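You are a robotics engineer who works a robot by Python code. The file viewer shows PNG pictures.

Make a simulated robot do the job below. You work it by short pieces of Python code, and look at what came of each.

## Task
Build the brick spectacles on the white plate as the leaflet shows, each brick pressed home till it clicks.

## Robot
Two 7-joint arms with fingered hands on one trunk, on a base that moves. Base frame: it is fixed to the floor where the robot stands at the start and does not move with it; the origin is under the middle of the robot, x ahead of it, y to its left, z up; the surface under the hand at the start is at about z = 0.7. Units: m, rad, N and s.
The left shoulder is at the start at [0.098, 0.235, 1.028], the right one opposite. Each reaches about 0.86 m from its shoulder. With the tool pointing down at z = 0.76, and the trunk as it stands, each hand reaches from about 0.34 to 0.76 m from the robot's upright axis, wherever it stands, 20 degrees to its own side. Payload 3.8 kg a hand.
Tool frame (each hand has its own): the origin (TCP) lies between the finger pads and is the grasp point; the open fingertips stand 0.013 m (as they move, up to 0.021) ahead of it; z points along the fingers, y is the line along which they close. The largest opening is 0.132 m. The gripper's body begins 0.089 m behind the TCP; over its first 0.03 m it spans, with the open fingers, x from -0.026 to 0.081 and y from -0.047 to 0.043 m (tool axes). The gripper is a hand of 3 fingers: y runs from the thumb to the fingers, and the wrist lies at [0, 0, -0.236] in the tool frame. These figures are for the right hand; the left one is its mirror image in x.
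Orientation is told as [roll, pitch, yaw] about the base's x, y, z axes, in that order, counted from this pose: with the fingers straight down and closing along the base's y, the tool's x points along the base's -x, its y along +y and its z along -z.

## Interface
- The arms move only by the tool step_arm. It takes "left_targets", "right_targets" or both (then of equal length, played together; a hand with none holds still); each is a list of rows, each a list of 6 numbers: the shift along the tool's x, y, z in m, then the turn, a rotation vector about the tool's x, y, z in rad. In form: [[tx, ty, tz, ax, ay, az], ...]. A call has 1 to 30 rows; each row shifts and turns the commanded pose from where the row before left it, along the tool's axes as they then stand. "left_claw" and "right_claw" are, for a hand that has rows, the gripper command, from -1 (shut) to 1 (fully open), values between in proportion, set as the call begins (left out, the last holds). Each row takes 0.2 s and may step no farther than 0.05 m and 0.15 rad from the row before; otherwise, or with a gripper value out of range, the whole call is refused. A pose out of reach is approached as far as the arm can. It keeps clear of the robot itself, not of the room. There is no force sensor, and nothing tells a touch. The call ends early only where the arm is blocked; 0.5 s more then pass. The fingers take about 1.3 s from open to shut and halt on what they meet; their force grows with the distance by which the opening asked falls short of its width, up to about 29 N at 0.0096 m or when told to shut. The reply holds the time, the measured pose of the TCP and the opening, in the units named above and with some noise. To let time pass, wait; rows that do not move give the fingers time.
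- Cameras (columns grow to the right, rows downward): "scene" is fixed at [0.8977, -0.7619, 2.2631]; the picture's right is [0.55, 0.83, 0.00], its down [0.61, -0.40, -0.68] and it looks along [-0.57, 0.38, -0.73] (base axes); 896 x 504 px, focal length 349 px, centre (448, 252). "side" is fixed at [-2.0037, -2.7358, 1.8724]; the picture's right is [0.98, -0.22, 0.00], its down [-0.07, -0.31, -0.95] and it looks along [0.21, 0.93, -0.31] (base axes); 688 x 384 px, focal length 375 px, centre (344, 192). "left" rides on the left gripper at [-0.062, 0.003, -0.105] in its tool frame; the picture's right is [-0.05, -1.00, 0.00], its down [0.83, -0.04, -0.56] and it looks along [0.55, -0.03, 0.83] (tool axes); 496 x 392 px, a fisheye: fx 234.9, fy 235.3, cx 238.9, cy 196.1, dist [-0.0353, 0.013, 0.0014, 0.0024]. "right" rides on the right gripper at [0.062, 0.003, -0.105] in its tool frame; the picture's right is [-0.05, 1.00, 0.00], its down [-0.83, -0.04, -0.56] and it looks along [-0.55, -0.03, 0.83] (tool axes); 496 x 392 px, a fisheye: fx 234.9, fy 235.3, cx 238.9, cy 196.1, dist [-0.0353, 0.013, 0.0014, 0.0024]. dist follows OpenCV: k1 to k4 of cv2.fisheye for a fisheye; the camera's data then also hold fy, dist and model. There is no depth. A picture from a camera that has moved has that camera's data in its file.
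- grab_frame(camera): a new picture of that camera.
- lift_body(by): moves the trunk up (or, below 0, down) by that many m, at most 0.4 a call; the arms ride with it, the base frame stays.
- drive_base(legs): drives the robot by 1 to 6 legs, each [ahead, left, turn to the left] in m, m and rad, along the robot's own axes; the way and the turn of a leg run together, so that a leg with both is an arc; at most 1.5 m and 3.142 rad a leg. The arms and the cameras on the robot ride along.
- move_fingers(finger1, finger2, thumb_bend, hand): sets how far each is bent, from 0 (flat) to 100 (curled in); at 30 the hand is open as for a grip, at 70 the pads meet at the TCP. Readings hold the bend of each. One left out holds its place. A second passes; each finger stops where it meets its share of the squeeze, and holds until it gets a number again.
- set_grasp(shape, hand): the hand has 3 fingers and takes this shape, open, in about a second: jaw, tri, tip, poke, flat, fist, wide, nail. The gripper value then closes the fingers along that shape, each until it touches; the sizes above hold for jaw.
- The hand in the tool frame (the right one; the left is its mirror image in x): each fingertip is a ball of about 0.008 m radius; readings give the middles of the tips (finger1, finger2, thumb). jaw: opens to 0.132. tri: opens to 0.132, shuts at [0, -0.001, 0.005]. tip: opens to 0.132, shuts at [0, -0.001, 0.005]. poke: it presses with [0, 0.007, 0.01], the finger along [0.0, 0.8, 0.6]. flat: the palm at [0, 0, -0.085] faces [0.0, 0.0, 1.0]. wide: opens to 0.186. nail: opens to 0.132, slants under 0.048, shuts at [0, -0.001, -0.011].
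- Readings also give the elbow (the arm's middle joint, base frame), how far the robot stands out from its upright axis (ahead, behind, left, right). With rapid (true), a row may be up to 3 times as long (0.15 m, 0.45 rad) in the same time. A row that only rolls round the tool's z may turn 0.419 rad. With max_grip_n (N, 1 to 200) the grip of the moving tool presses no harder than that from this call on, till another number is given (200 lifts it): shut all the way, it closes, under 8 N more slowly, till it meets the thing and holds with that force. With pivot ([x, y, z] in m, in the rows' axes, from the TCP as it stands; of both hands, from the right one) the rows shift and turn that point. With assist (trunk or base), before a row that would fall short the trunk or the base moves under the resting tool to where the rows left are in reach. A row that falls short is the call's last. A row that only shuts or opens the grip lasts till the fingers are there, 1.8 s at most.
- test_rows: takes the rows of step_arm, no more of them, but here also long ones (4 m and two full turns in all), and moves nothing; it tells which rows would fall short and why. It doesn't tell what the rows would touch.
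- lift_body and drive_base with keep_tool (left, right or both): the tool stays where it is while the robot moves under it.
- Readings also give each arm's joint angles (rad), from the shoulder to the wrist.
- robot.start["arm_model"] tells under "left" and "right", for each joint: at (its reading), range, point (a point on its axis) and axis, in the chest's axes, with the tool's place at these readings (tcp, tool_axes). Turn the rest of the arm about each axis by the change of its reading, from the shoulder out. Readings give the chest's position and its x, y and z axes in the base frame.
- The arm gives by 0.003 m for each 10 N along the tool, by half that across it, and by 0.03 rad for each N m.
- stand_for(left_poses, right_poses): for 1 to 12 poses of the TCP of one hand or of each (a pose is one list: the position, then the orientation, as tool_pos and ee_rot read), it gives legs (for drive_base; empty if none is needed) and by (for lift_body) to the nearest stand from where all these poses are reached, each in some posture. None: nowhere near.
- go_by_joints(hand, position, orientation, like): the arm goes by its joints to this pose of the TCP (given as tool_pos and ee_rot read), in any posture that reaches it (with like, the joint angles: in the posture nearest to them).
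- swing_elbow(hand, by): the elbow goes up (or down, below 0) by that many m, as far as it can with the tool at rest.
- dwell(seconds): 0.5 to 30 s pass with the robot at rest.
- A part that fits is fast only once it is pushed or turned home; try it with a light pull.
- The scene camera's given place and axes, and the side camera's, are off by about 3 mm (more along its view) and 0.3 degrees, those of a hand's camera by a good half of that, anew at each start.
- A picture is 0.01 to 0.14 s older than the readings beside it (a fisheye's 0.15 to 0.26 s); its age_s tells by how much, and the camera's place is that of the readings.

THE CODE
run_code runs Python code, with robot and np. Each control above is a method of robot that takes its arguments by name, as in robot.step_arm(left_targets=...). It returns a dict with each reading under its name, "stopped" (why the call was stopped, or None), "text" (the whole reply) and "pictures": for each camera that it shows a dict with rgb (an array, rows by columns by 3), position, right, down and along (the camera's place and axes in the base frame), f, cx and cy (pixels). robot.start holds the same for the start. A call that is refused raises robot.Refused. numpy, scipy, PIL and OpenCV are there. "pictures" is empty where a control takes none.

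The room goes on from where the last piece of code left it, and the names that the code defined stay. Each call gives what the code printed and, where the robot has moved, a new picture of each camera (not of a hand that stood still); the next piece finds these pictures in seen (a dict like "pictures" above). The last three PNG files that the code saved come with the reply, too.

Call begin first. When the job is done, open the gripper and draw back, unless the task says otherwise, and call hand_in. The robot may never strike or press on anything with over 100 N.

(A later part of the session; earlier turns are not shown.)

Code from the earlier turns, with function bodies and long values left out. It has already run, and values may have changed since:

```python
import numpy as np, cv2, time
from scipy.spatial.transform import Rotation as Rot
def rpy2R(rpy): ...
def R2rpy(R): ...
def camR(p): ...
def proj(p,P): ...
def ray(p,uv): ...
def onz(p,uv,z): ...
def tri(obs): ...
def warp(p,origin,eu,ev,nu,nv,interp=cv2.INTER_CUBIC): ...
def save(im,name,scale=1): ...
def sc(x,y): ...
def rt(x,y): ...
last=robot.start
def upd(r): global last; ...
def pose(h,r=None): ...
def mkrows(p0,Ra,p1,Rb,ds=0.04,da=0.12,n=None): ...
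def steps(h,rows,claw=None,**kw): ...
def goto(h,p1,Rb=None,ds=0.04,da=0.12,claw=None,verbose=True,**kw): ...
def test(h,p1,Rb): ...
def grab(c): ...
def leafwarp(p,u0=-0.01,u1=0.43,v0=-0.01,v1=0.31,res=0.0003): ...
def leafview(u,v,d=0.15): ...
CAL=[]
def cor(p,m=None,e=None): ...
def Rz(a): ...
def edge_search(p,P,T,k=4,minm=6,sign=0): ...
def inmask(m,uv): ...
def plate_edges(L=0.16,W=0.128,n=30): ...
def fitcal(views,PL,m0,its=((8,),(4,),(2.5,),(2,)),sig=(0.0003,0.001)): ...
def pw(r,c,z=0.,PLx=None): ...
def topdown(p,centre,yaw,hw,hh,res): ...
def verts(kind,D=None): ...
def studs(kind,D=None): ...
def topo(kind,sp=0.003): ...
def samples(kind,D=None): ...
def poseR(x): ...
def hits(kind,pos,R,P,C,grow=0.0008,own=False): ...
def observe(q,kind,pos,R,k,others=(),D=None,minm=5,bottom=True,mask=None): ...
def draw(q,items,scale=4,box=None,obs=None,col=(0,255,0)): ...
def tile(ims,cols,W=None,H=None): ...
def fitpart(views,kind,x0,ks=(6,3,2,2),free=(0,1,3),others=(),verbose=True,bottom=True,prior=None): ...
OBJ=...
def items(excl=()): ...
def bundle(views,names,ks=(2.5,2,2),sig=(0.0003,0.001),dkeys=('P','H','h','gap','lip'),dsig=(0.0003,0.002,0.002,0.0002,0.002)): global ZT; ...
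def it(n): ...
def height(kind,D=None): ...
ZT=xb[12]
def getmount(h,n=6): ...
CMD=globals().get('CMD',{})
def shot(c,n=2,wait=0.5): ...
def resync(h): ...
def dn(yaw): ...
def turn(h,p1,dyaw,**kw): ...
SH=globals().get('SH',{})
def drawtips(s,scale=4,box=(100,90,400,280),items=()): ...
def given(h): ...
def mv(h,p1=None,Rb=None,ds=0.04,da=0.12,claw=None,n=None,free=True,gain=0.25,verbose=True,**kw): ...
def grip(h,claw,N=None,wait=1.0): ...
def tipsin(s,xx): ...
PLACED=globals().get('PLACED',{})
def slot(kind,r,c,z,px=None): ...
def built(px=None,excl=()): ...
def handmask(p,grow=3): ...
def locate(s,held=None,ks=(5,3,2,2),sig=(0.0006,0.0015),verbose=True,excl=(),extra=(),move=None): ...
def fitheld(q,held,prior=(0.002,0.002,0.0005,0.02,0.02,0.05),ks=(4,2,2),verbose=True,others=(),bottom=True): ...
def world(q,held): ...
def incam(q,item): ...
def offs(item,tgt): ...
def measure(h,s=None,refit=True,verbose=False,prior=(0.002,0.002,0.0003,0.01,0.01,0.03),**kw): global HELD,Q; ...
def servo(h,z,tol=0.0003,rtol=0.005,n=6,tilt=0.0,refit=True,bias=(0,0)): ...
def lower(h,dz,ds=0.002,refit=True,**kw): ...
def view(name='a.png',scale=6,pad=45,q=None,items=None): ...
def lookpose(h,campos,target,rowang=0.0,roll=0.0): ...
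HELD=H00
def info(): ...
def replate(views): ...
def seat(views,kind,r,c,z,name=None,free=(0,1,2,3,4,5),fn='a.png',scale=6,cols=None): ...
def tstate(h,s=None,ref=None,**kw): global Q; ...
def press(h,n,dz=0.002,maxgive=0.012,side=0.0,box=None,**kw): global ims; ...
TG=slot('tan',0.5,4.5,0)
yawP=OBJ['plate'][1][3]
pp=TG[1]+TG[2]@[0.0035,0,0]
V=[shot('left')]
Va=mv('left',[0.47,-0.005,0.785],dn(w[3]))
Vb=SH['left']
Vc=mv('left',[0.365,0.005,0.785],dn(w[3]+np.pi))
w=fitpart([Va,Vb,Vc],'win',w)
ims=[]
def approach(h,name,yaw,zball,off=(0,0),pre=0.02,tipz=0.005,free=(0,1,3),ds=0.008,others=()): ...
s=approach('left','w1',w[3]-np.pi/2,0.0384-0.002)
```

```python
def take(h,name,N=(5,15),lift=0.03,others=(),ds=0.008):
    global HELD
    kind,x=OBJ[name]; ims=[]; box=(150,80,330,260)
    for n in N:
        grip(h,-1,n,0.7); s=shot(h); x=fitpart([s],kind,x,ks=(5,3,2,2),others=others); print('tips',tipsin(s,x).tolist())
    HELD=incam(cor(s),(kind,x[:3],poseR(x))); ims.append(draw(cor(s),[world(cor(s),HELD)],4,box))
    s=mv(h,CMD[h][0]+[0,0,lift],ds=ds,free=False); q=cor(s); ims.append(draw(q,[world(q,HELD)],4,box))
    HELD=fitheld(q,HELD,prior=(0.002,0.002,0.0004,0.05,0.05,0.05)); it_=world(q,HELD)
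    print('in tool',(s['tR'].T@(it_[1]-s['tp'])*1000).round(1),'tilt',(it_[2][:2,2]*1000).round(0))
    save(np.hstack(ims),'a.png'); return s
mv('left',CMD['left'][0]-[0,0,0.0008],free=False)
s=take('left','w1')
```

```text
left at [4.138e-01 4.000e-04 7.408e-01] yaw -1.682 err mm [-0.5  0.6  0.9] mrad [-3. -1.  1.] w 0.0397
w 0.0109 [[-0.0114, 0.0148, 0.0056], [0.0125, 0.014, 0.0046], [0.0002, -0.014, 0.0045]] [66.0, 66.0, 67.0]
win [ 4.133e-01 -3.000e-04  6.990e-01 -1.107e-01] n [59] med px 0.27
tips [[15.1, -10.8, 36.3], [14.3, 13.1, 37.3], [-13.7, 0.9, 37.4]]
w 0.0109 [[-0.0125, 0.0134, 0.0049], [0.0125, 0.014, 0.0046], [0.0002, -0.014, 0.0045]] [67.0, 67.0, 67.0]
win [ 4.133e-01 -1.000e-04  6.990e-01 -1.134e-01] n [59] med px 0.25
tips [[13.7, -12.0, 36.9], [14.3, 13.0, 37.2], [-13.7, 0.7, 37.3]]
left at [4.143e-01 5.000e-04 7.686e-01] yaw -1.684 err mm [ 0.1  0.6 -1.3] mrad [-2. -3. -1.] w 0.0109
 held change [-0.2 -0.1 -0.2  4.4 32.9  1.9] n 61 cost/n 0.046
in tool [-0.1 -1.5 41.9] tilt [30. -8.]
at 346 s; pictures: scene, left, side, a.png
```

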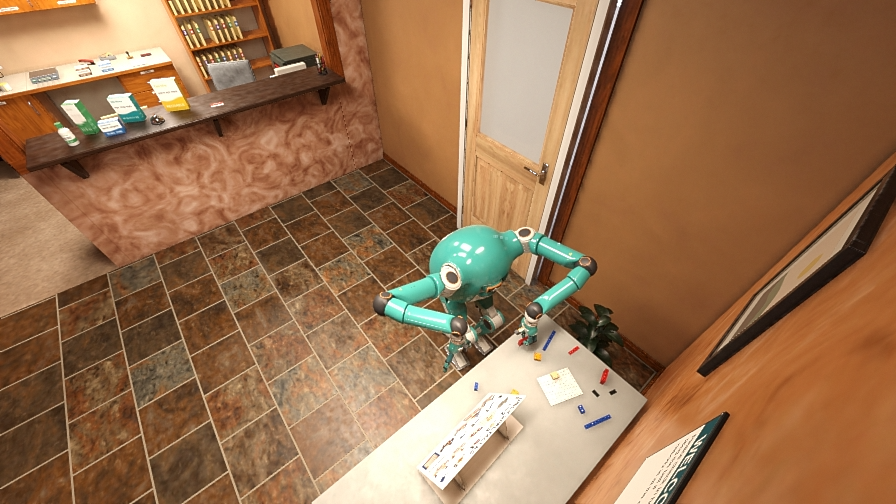

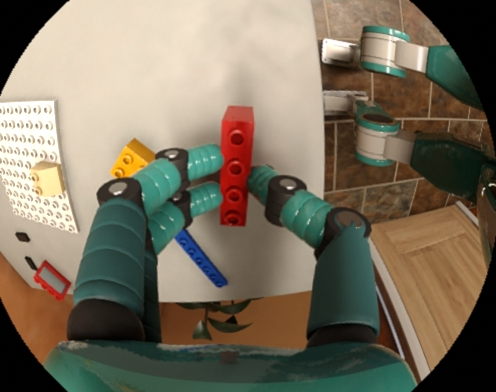

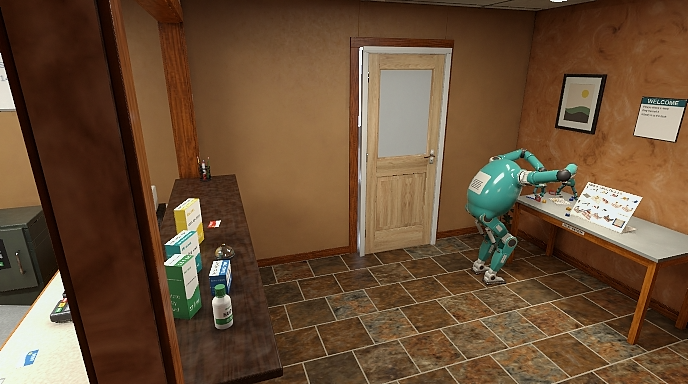

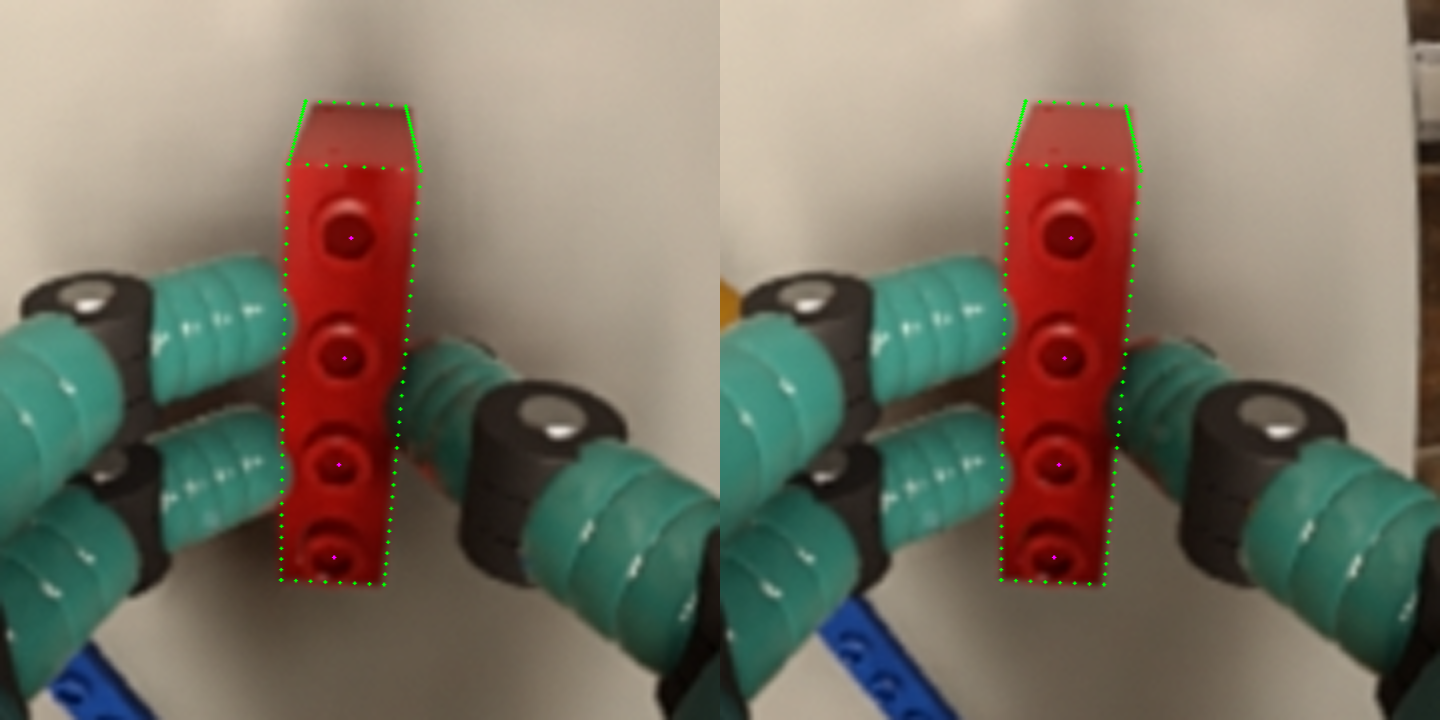

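```python
def carry(h,z,zs=None,bias=(0,0),tilt=(1,1)):
    """put the held part level over its slot at height z"""
    s=SH[h]; q=cor(s); it_=world(q,HELD); p,R=CMD[h]
    pl=s['tR'].T@(it_[1]-s['tp']); Rl_=s['tR'].T@it_[2]
    best=None
    for k in ((0,1,2,3) if it_[0]=='yel' else (0,) if it_[0]=='tan' else (0,2)):
        Rt=TG[2]@Rz(k*np.pi/2)@Rl_.T; c=Rot.from_matrix(Rt@(R if zs is None else dn(zs)).T).magnitude()
        if best is None or c<best[0]: best=(c,Rt)
    Rt=best[1]
    rv=TG[2].T@Rot.from_matrix(Rt@dn(R2rpy(Rt)[2]).T).as_rotvec()*[tilt[0],tilt[1],1]
    Rt=Rot.from_rotvec(TG[2]@rv).as_matrix()@dn(R2rpy(Rt)[2])
    return TG[1]+TG[2]@[bias[0],bias[1],z]-Rt@pl,Rt
def servo(h,z,tol=0.0003,rtol=0.005,n=6,tilt=(0,0),refit=True,bias=(0,0),prior=(0.002,0.002,0.0003,0.01,0.01,0.03)):
    d,rv=measure(h,refit=refit,prior=prior)
    for i in range(n):
        e=d-[bias[0],bias[1],z]
        if np.abs(e[:2]).max()<tol and abs(e[2])<0.001 and abs(rv[2])<rtol: break
        g=1.0 if np.abs(e).max()>0.002 else 0.8
        w=-TG[2]@(rv*[tilt[0]*(abs(rv[0])>0.008),tilt[1]*(abs(rv[1])>0.008),1.0 if abs(rv[2])>rtol*0.6 else 0])*g; dR=Rot.from_rotvec(w).as_matrix()
        p,R=CMD[h]; arm=world(Q,HELD)[1]-Q['tp']
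        s=mv(h,p-TG[2]@e*g-(dR@arm-arm),dR@R,ds=0.008,free=False,verbose=False)
        d,rv=measure(h,s,refit=refit,prior=prior)
    return d,rv
TG=slot('win',0,7.5,0)
p1,R1=carry('left',0.035,bias=(0,-0.002),tilt=(0,1)); print(p1,R2rpy(R1))
mv('left',CMD['left'][0]+[0,0,0.025])
mv('left',p1+[0,0,0.01],R1); mv('left',p1,R1)
WP=(0.002,0.002,0.0003,0.005,0.03,0.03)
servo('left',0.024,n=2,tilt=(0,1),bias=(0,-0.0015),prior=WP,tol=0.0006)
servo('left',0.008,n=3,tilt=(0,1),bias=(0,-0.0012),prior=WP,tol=0.0005)
view()
```

```text
[ 0.59036839 -0.03431504  0.7824694 ] [ 3.38460225e-02  4.77392347e-06 -1.82487613e+00]
left at [ 0.4154 -0.0014  0.7942] yaw -1.682 err mm [ 1.1 -1.2 -0.7] mrad [-3. -2.  1.] w 0.0109
left at [ 0.5878 -0.0338  0.7924] yaw -1.827 err mm [-2.5  0.5 -0. ] mrad [ 2.  1. -3.] w 0.0108
left at [ 0.5898 -0.0346  0.7812] yaw -1.826 err mm [-0.6 -0.2 -1.2] mrad [ 3.  0. -2.] w 0.0108
  off mm [-0.42 -2.17 34.24] mrad [ 8.  2. -1.] | tool-cmd [-0.4  0.1 -0.8] e [-0.1  0.2  0.3  0.2 -0.2  0.9] w 0.0108
  off mm [-0.43 -1.36 25.2 ] mrad [ 7.  4. -1.] | tool-cmd [-0.7  0.4  0.4] e [-0.8 -0.  -0.1 -0.   0.3 -0. ] w 0.0108
  off mm [ 0.55 -1.71 24.14] mrad [ 9.  3. -3.] | tool-cmd [-0.2 -0.1  0.3] e [ 0.6 -0.9  0.4 -0.2 -0.5  0.5] w 0.0108
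  off mm [ 0.52 -1.72 24.12] mrad [10.  3. -3.] | tool-cmd [-0.2 -0.1  0.2] e [ 0.5 -1.   0.3 -0.3 -0.5  0.5] w 0.0108
  off mm [ 0.03 -2.3   8.76] mrad [  7.   3. -10.] | tool-cmd [-0.2 -0.9  1. ] e [ 1.2  0.3  0.5  0.3 -0.6 -0.4] w 0.0104
  off mm [ 0.02 -0.63  8.1 ] mrad [ 6.  2. -3.] | tool-cmd [-0.1 -0.1  0.9] e [-0.5  0.2  0.   0.1  0.2 -0.5] w 0.0104
  off mm [-0.03 -0.73  8.13] mrad [ 4.  1. -3.] | tool-cmd [-0.   0.3  1. ] e [-0.6  0.3 -0.  -0.   0.2 -0.8] w 0.0104
at 357 s; pictures: scene, left, side, a.png
```

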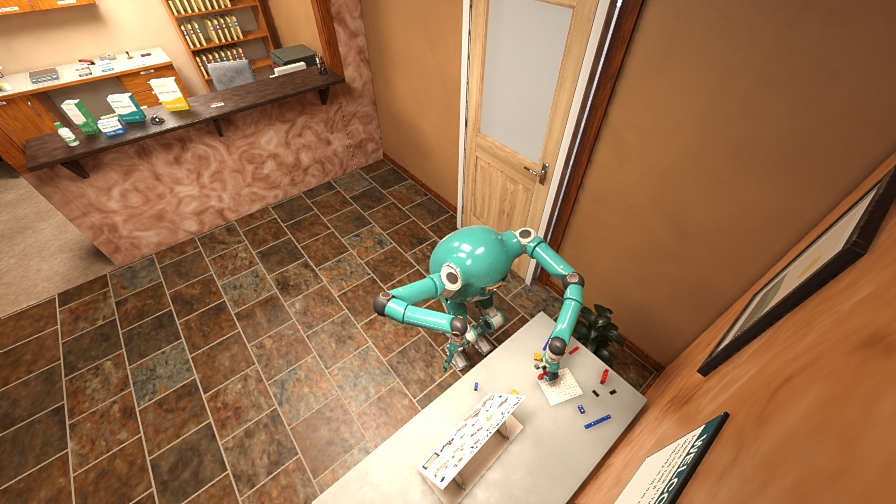

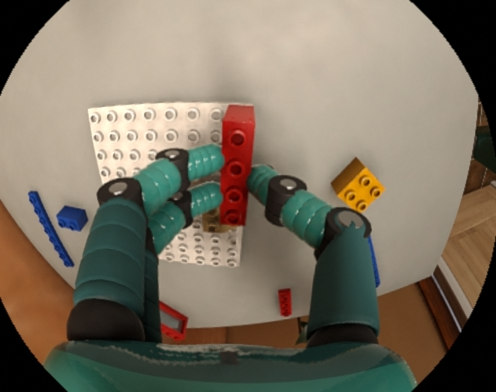

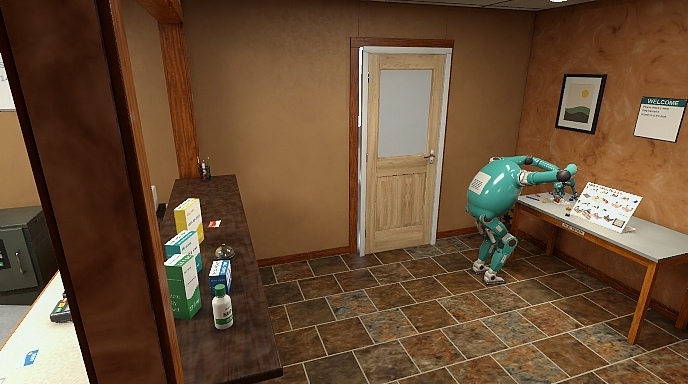

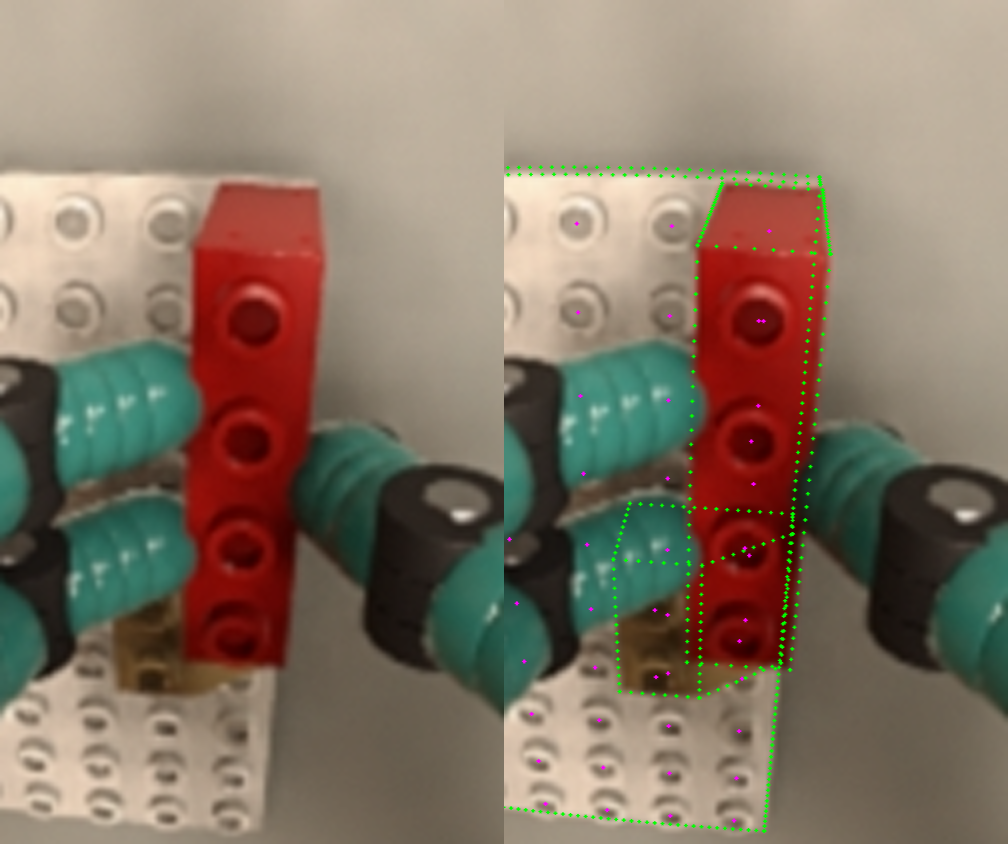

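```python
def push(h,n,dz=0.002,maxgive=0.011,prior=None,zstop=-1,hold=True):
    out=[]
    for i in range(n):
        d,rv=lower(h,dz,ds=0.003,prior=prior); g=Q['tp']-CMD[h][0]; out.append(Q)
        if g[2]>maxgive or d[2]<zstop: break
        if np.hypot(*g[:2])>0.003 or np.hypot(*Q['e'][:2])>0.003 or np.abs(rv[:2]).max()>0.1: print('sideways, stop'); break
    return d,rv
servo('left',0.006,n=4,tilt=(0,1),bias=(0,-0.0002),prior=WP,tol=0.0004)
grip('left',-1,27,0.5)
d,rv=push('left',5,dz=0.0015,maxgive=0.004,prior=(0.002,0.002,0.0006,0.01,0.03,0.03))
view()
```

```text
off mm [-0.02 -0.75  8.15] mrad [ 1.  2. -3.] | tool-cmd [-0.   0.3  1. ] e [-0.6  0.2 -0.  -0.   0.2 -0.9] w 0.0104
  off mm [ 0.86 -1.09  6.2 ] mrad [-2. -1. -4.] | tool-cmd [ 0.5 -0.8  1.1] e [-0.1 -0.1 -0.2 -0.1  0.4 -0.4] w 0.0104
  off mm [0.16 0.13 6.12] mrad [-3.  3.  3.] | tool-cmd [ 0.8 -0.1  1.2] e [-0.  -1.1  0.  -0.4  0.  -0.1] w 0.0104
w 0.0112 [[-0.0116, 0.0136, 0.0059], [0.0118, 0.0123, 0.0047], [0.0, -0.0132, 0.0043]] [67.0, 67.0, 67.0]
  off mm [0.09 0.03 4.18] mrad [-6.  9.  4.] | tool-cmd [ 0.8 -0.3  0.4] e [-0.3 -0.3 -0.3 -0.3  0.4 -0.9] w 0.0112
  off mm [-0.15  0.26  3.5 ] mrad [-7. 11.  3.] | tool-cmd [0.7 0.  1.1] e [-0.4 -0.3 -0.6 -0.3  0.6 -1.8] w 0.0112
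  off mm [-0.12  0.27  3.15] mrad [-7. 12.  2.] | tool-cmd [ 0.7 -0.1  2.1] e [-0.4 -0.4 -0.6 -0.2  0.6 -1.6] w 0.0112
  off mm [-0.19  0.36  2.98] mrad [ -7. -12.   0.] | tool-cmd [-0.1  0.2  3.2] e [ 0.  -1.   0.1 -0.   0.2 -3.3] w 0.0113
  off mm [-0.06  0.31  2.55] mrad [-3. -9.  2.] | tool-cmd [0.1 0.  4. ] e [ 0.   0.7  0.   0.3  0.2 -2.4] w 0.0113
at 365 s; pictures: scene, left, side, a.png
```

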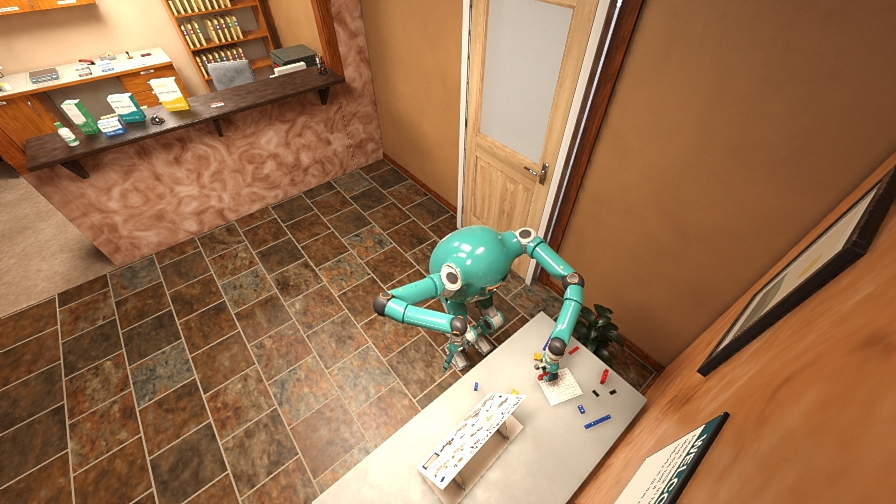

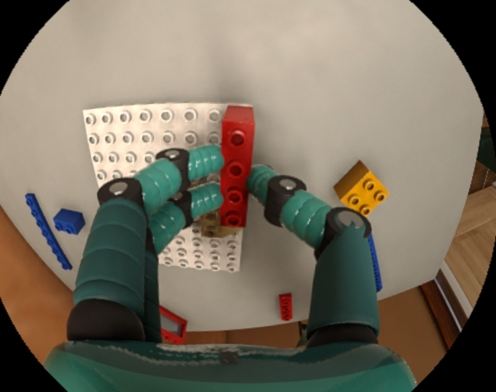

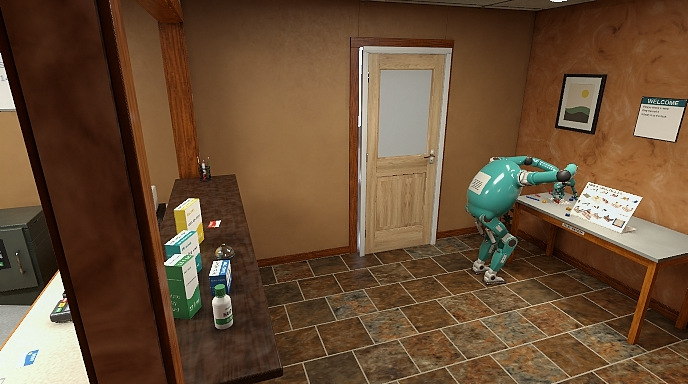

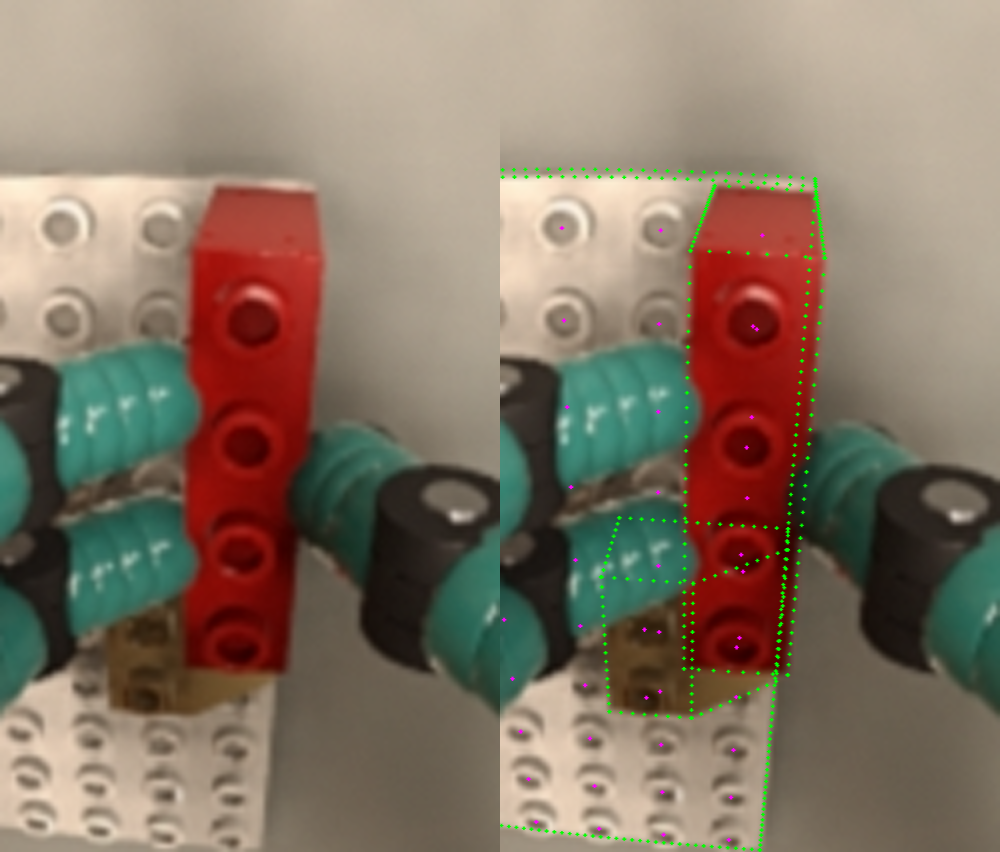

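```python
d,rv=push('left',8,dz=0.002,maxgive=0.0125,prior=(0.002,0.002,0.0008,0.01,0.03,0.03),zstop=0.0008)
print(last['left_fingertips'], (Q['tR'].T@(world(Q,HELD)[1]-Q['tp'])*1000).round(1))
view()
```

```text
off mm [-0.04  0.29  2.23] mrad [ 2. -3.  4.] | tool-cmd [ 0.3 -0.2  5.6] e [ 0.1  0.7 -0.1  0.4  0.3 -1.6] w 0.0114
  off mm [0.13 0.31 0.2 ] mrad [-5.  2.  6.] | tool-cmd [0.8 0.2 5.4] e [-1.2  0.7  0.2  0.8  0.5  0.4] w 0.0114
[[-0.0116, 0.0136, 0.0059], [0.0118, 0.0123, 0.0047], [0.0, -0.0132, 0.0043]] [-0.8 -1.5 39.9]
at 368 s; pictures: scene, side, a.png
```

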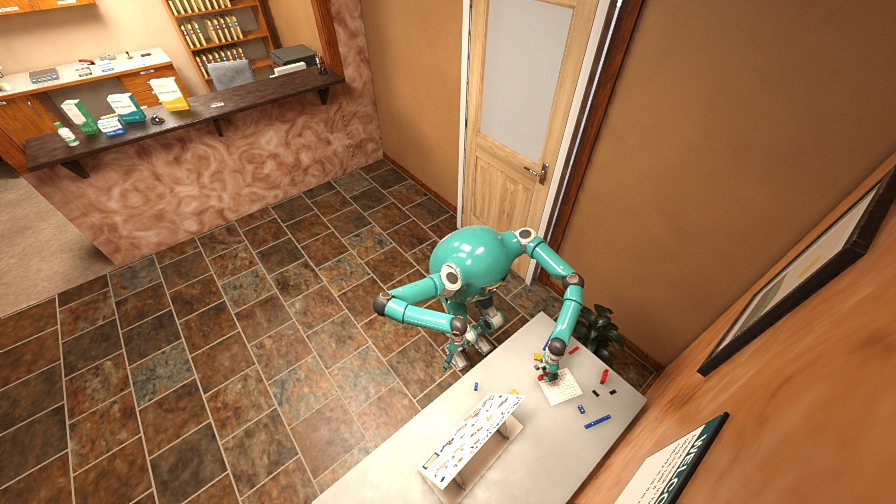

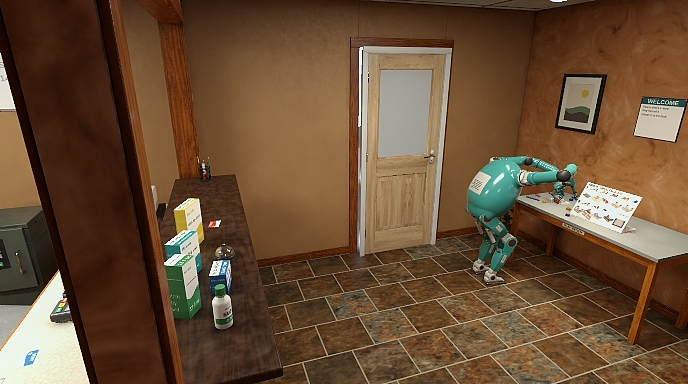

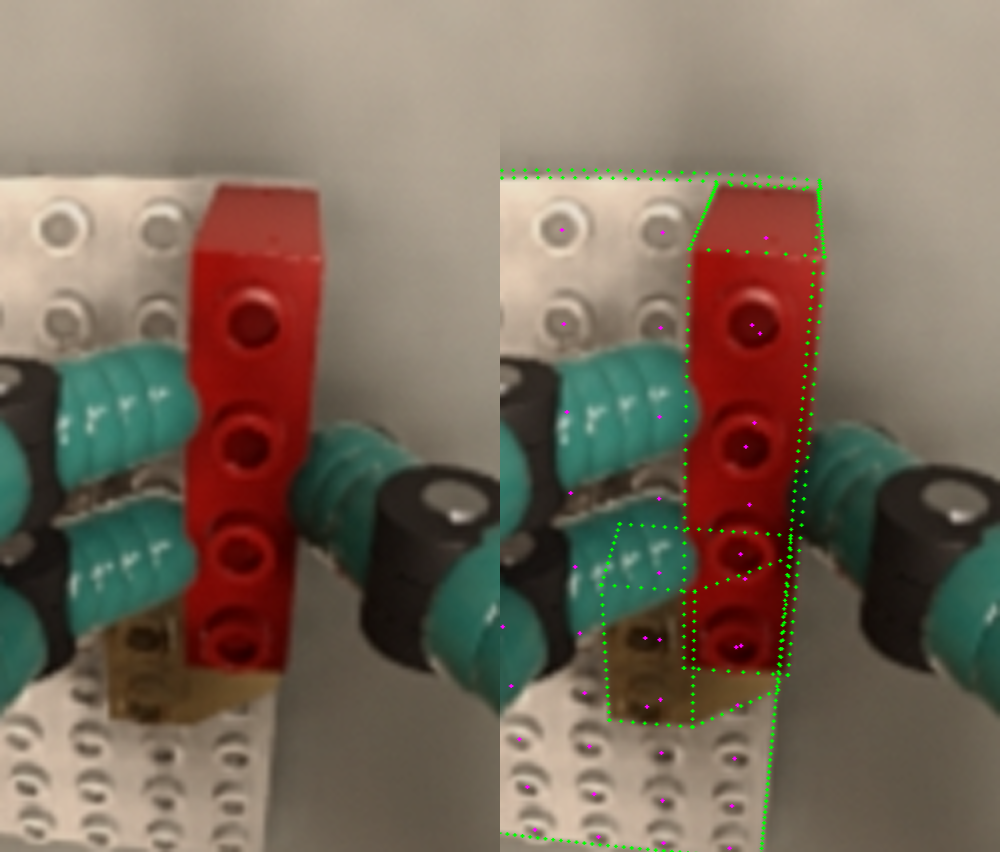

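```python
d,rv=push('left',2,dz=0.002,maxgive=0.0125,prior=(0.002,0.002,0.0008,0.01,0.03,0.03))
def release(h,claw=-0.4,up=0.035,keep=0.0015):
    g=Q['tp']-CMD[h][0]
    mv(h,CMD[h][0]+[0,0,max(0,g[2]-keep-0.0005)],ds=0.003,free=False,verbose=False)
    grip(h,claw,None,0.5)
    return mv(h,CMD[h][0]+[0,0,up],ds=0.01,free=False)
release('left')
PLACED['w1']=('win',0,7.5,0); del OBJ['w1']
grip('left',0.8)
V=[]
for pos,yaw in [([0.60,-0.01,0.78],yawP-1.2),([0.62,-0.01,0.78],yawP-0.1),([0.59,0.02,0.78],yawP+1.7),([0.55,-0.01,0.775],yawP+2.9)]:
    V.append(mv('left',pos,dn(yaw)))
print(last['left_joint angles'])
replate(V); d,rv,qs=seat(V,'win',0,7.5,0,name='w1',scale=5,cols=2)
```

```text
off mm [-0.06  0.24 -0.35] mrad [-3. -2.  3.] | tool-cmd [ 0.4 -0.   6.8] e [-0.3  0.2 -0.2  0.3  0.5 -2.5] w 0.0114
  off mm [-0.08  0.21 -0.34] mrad [-4. -2.  4.] | tool-cmd [ 0.3 -0.2  8.5] e [-0.3  0.2 -0.1  0.2  0.5 -2.5] w 0.0116
w 0.0397 [[-0.0124, 0.0273, 0.0049], [0.0124, 0.0272, 0.0052], [-0.0007, -0.0292, 0.0041]] [58.0, 58.0, 58.0]
left at [ 0.5901 -0.0313  0.7792] yaw -1.818 err mm [-0.3  0.3  1.4] mrad [ 1.  1. -5.] w 0.0397
w 0.1175 [[-0.0117, 0.0672, 0.0053], [0.0108, 0.0667, 0.0039], [0.0, -0.0674, 0.0041]] [34.0, 34.0, 34.0]
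left at [ 0.6008 -0.0098  0.7806] yaw -1.459 err mm [0.8 0.2 0.6] mrad [ 3.  0. -6.] w 0.1175
left at [ 0.6202 -0.0094  0.7804] yaw -0.355 err mm [0.2 0.6 0.4] mrad [-3. -4. -2.] w 0.1175
left at [0.5897 0.0197 0.782 ] yaw 1.447 err mm [-0.3 -0.3  2. ] mrad [ 0. -7. -0.] w 0.1175
left at [ 0.5504 -0.009   0.7748] yaw 2.648 err mm [ 0.4  1.  -0.2] mrad [4. 2. 1.] w 0.1175
[2.55, 0.52, -2.164, 1.391, -0.873, 1.0, 2.103]
plate moved mm/mrad [-0.9  0.4 -0.1  1.3] scatter [0.8 0.6 0.6 1.8]
w1 seat off mm [ 0.07  0.11 -0.24] mrad [ 3. -3.  0.]
at 388 s; pictures: scene, left, side, a.png
```

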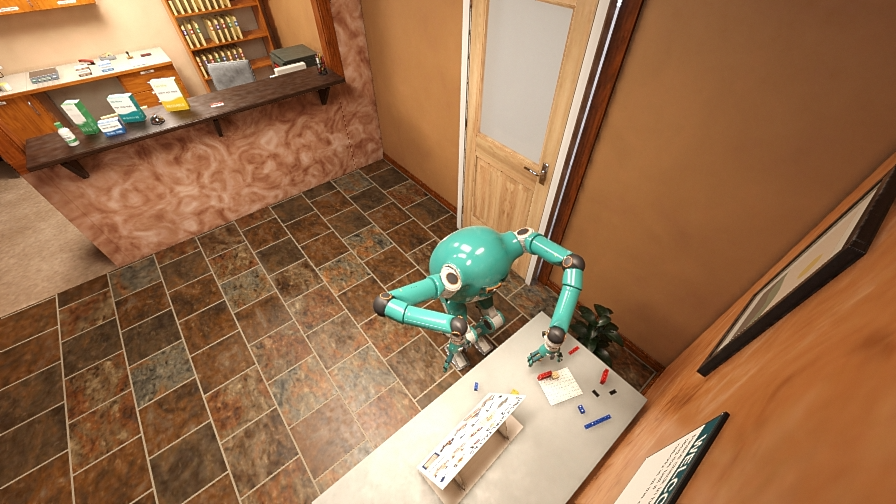

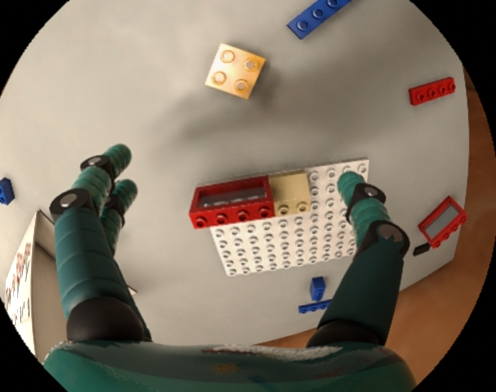

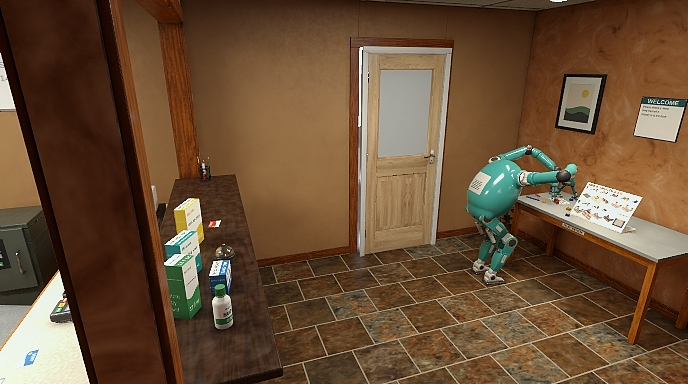

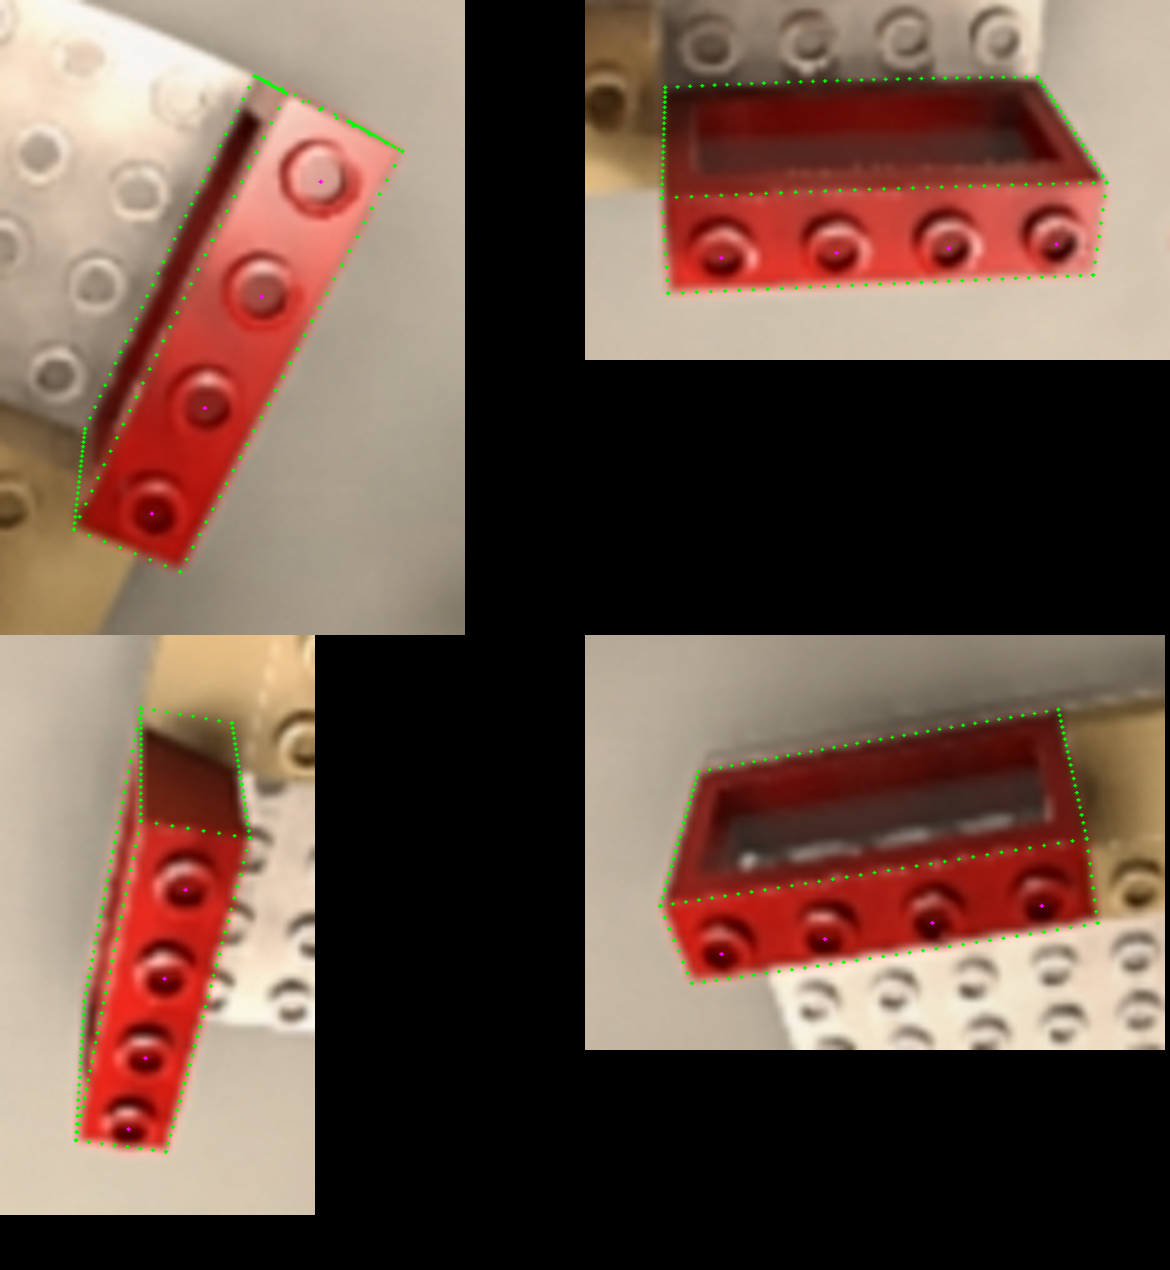

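```python
def P6(p,yaw): return [float(a) for a in p]+[0.,0.,float(yaw)]
for nm,ps_ in dict(w2=[P6([0.741,0.194,0.77],2.0),P6([0.62,0.06,0.745],1.32)],far=[P6([0.85,0.025,0.71],-0.3),P6([0.69,-0.08,0.72],-0.25),P6([0.467,0.125,0.71],0.3)]).items():
    r=robot.stand_for(left_poses=ps_); print(nm,r['text'])
print(tri([(cor(CAL[10]),np.array([405,345])/1.6),(cor(CAL[11]),np.array([1003-793.6,250])/1.6)]))
print(tri([(cor(CAL[10]),np.array([520,345])/1.6),(cor(CAL[11]),np.array([1053-793.6,355])/1.6)]))
im=seen['side']['rgb']; save(im[120:330,430:688],'a.png',5)
print(last['stands out'])
```

```text
w2 legs: [[0.15, -0.075, 0.0]]
by: 0.0
far legs: [[0.225, -0.3, 0.0], [0.0, 0.0, -0.262]]
by: 0.0
(array([0.17435766, 0.11442662, 0.51315595]), [array([-1.8, -2.6]), array([-1.3,  3.1])])
(array([ 0.1363221 , -0.06882988,  0.46819266]), [array([0.3, 1. ]), array([ 0.6, -0.8])])
[0.601, 0.285, 0.297, 0.617]
at 388 s; pictures: scene, side, a.png
```

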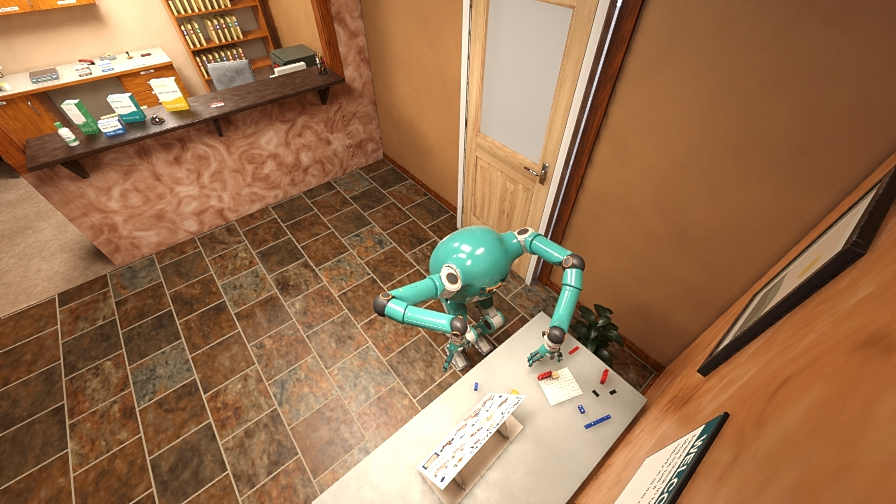

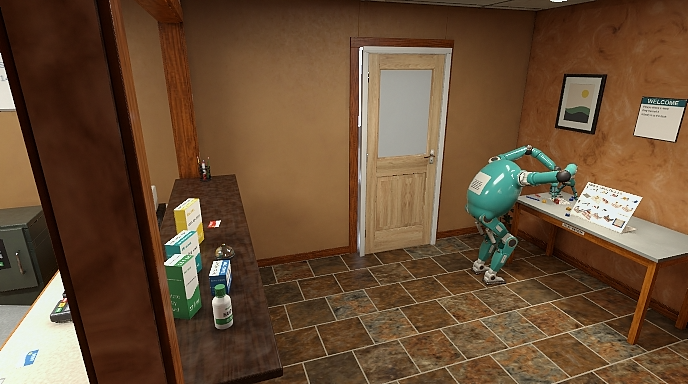

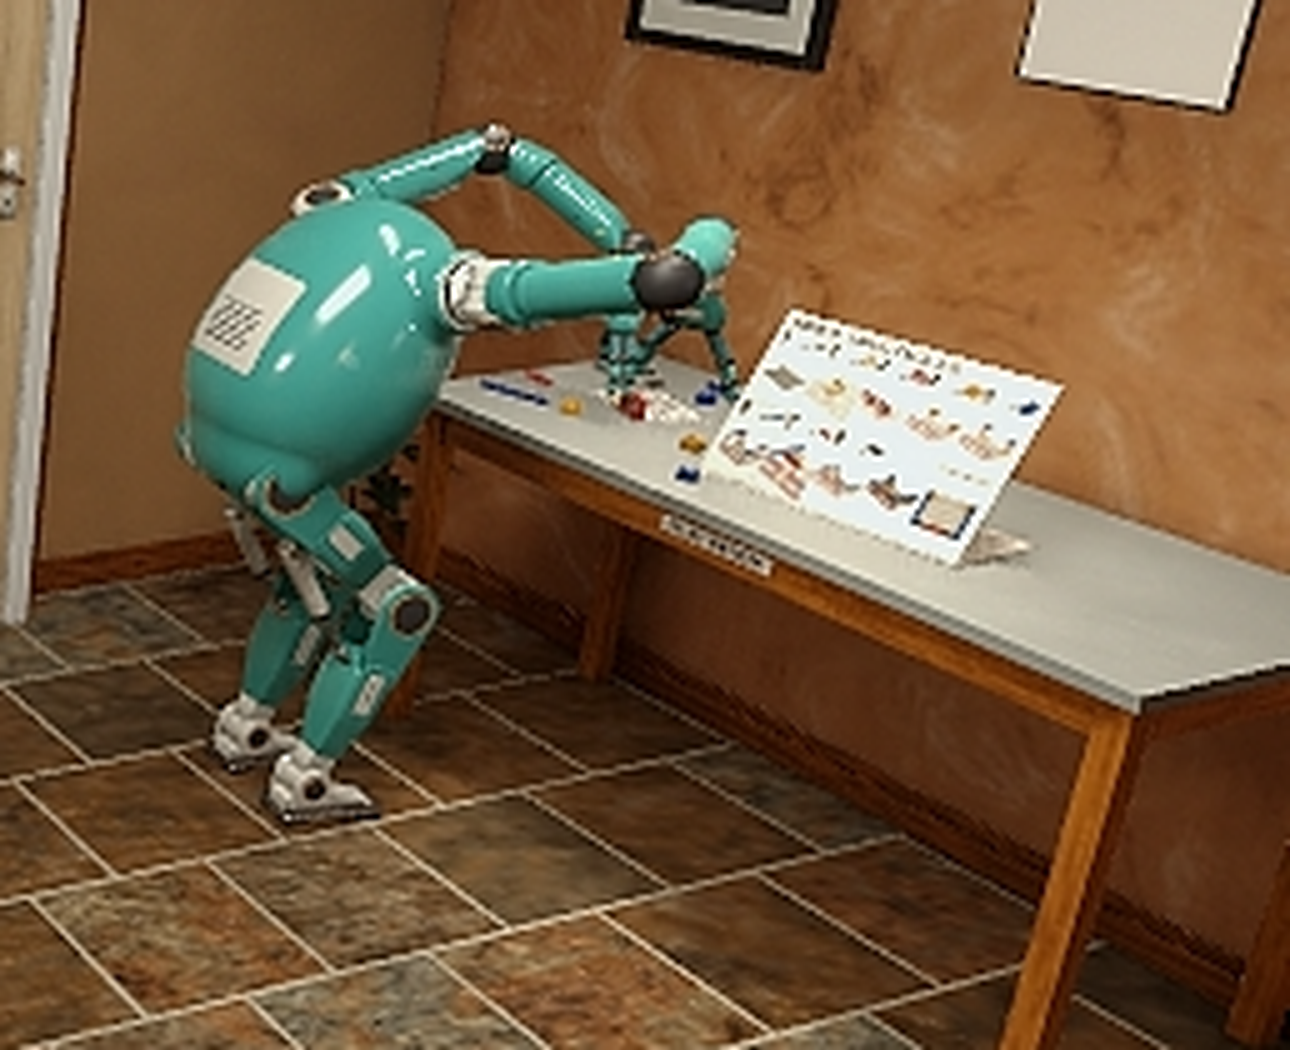

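```python
mv('right',[0.25,-0.43,0.90],dn(0.0))
mv('left',[0.50,0.12,0.84],dn(1.3))
r=upd(robot.drive_base(legs=[[0.0,-0.13,0.0],[0.13,0.0,0.0]])); print(r['text'])
resync('left'); resync('right')
```

```text
right at [ 0.2501 -0.4304  0.8967] yaw -0.003 err mm [ 0.1 -0.4 -3.3] mrad [ 4.  1. -3.] w 0.131
left at [0.4996 0.1185 0.84  ] yaw 1.3 err mm [-0.4 -1.5  0. ] mrad [-5. -1.  0.] w 0.1175
t: 396.5
left_tool_pos: [0.6302, -0.0095, 0.8402]
left_ee_rot: [-0.001, 0.004, 1.301]
left_width: 0.1175
left_shape: jaw
left_bend: [34.0, 34.0, 34.0]
left_fingertips: [[-0.0117, 0.0672, 0.0053], [0.0108, 0.0667, 0.0039], [0.0, -0.0674, 0.0041]]
left_joint angles: [2.599, 1.035, -2.033, 1.852, -1.124, 1.136, 0.843]
left_elbow: [0.483, 0.2258, 1.1871]
right_tool_pos: [0.3824, -0.5588, 0.8972]
right_ee_rot: [0.002, 0.001, 0.0]
right_width: 0.131
right_shape: jaw
right_bend: [30.0, 30.0, 30.0]
right_fingertips: [[0.011, 0.0733, 0.0055], [-0.0117, 0.0735, 0.0055], [0.0004, -0.0747, 0.0039]]
right_joint angles: [1.923, 2.562, -1.265, 2.438, 2.019, -1.511, -1.225]
right_elbow: [0.0931, -0.6374, 1.1394]
trunk travel left (down, up): [-0.323, 0.158]
robot x, y, heading: [0.1295, -0.1292, -0.002]
stands out: [0.581, 0.284, 0.43, 0.58]
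chest position: [0.1819, -0.1296, 1.0219]
chest axes: [[0.8565, 0.0017, -0.5162], [-0.002, 1.0, 0.0], [0.5162, 0.001, 0.8565]]
at 397 s; pictures: scene, right, left, side
```

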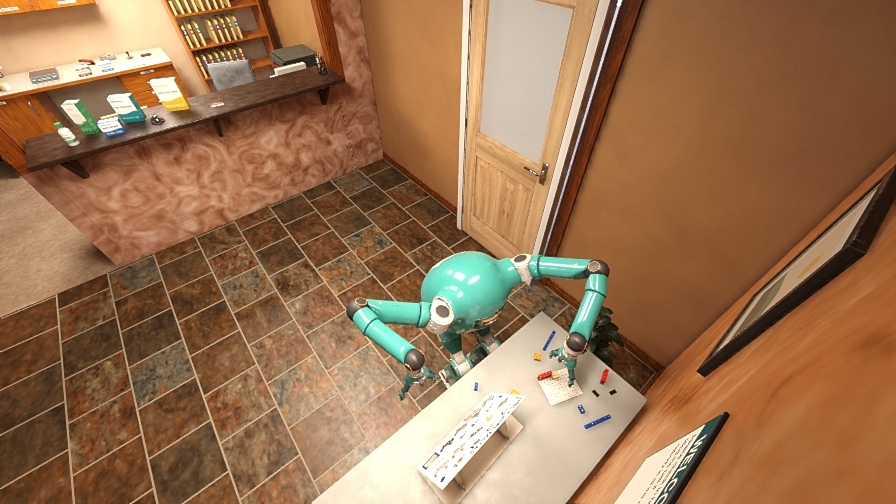

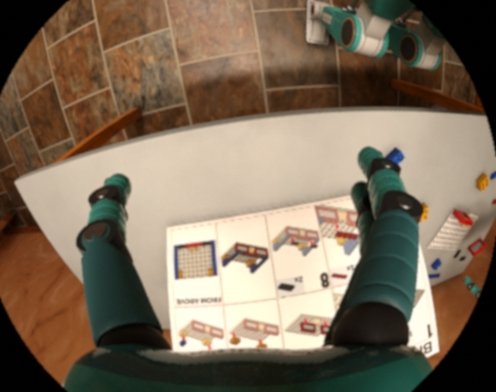

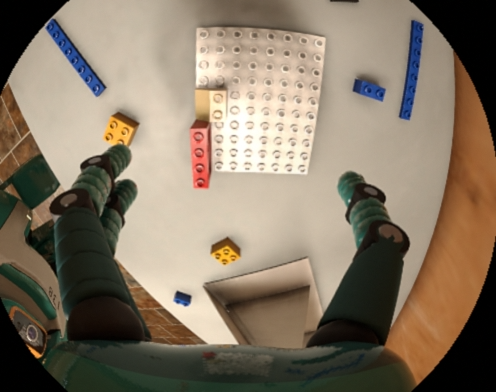

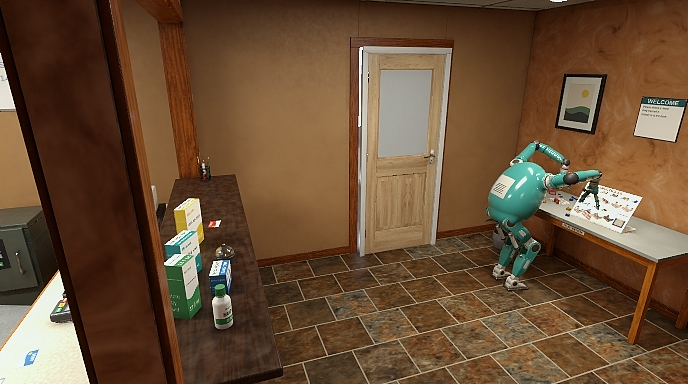

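```python
V=[SH['left']]
for pos,yaw in [([0.66,0.02,0.79],1.32),([0.70,0.03,0.79],0.0),([0.76,0.08,0.79],0.6),([0.77,0.13,0.79],1.5)]:
    V.append(mv('left',pos,dn(yaw)))
print(last['left_joint angles'])
replate(V[:3]); print(OBJ['plate'][1])
q=cor(V[3]); res=0.0003
im=topdown(q,[0.78,0.10,ZT+0.006],0,0.18,0.12,res); save(im,'a.png')
```

```text
left at [0.6604 0.0208 0.7903] yaw 1.317 err mm [0.4 0.8 0.3] mrad [-2. -0. -3.] w 0.1175
left at [0.6992 0.0286 0.7897] yaw -0.004 err mm [-0.8 -1.4 -0.3] mrad [-2. -1. -4.] w 0.1175
left at [0.7613 0.0804 0.7899] yaw 0.598 err mm [ 1.3  0.4 -0.1] mrad [ 0. -1. -2.] w 0.1175
left at [0.7702 0.1303 0.7902] yaw 1.498 err mm [0.2 0.3 0.2] mrad [-2.  0. -2.] w 0.1175
[2.34, 1.033, -2.063, 1.222, -1.045, 1.203, 0.414]
plate moved mm/mrad [ 0.2 -0.7 -0.2  1.4] scatter [0.3 0.3 0.2 0.5]
[ 6.56133857e-01 -4.23904858e-04  6.98987837e-01 -2.51348947e-01]
at 407 s; pictures: scene, left, side, a.png
```

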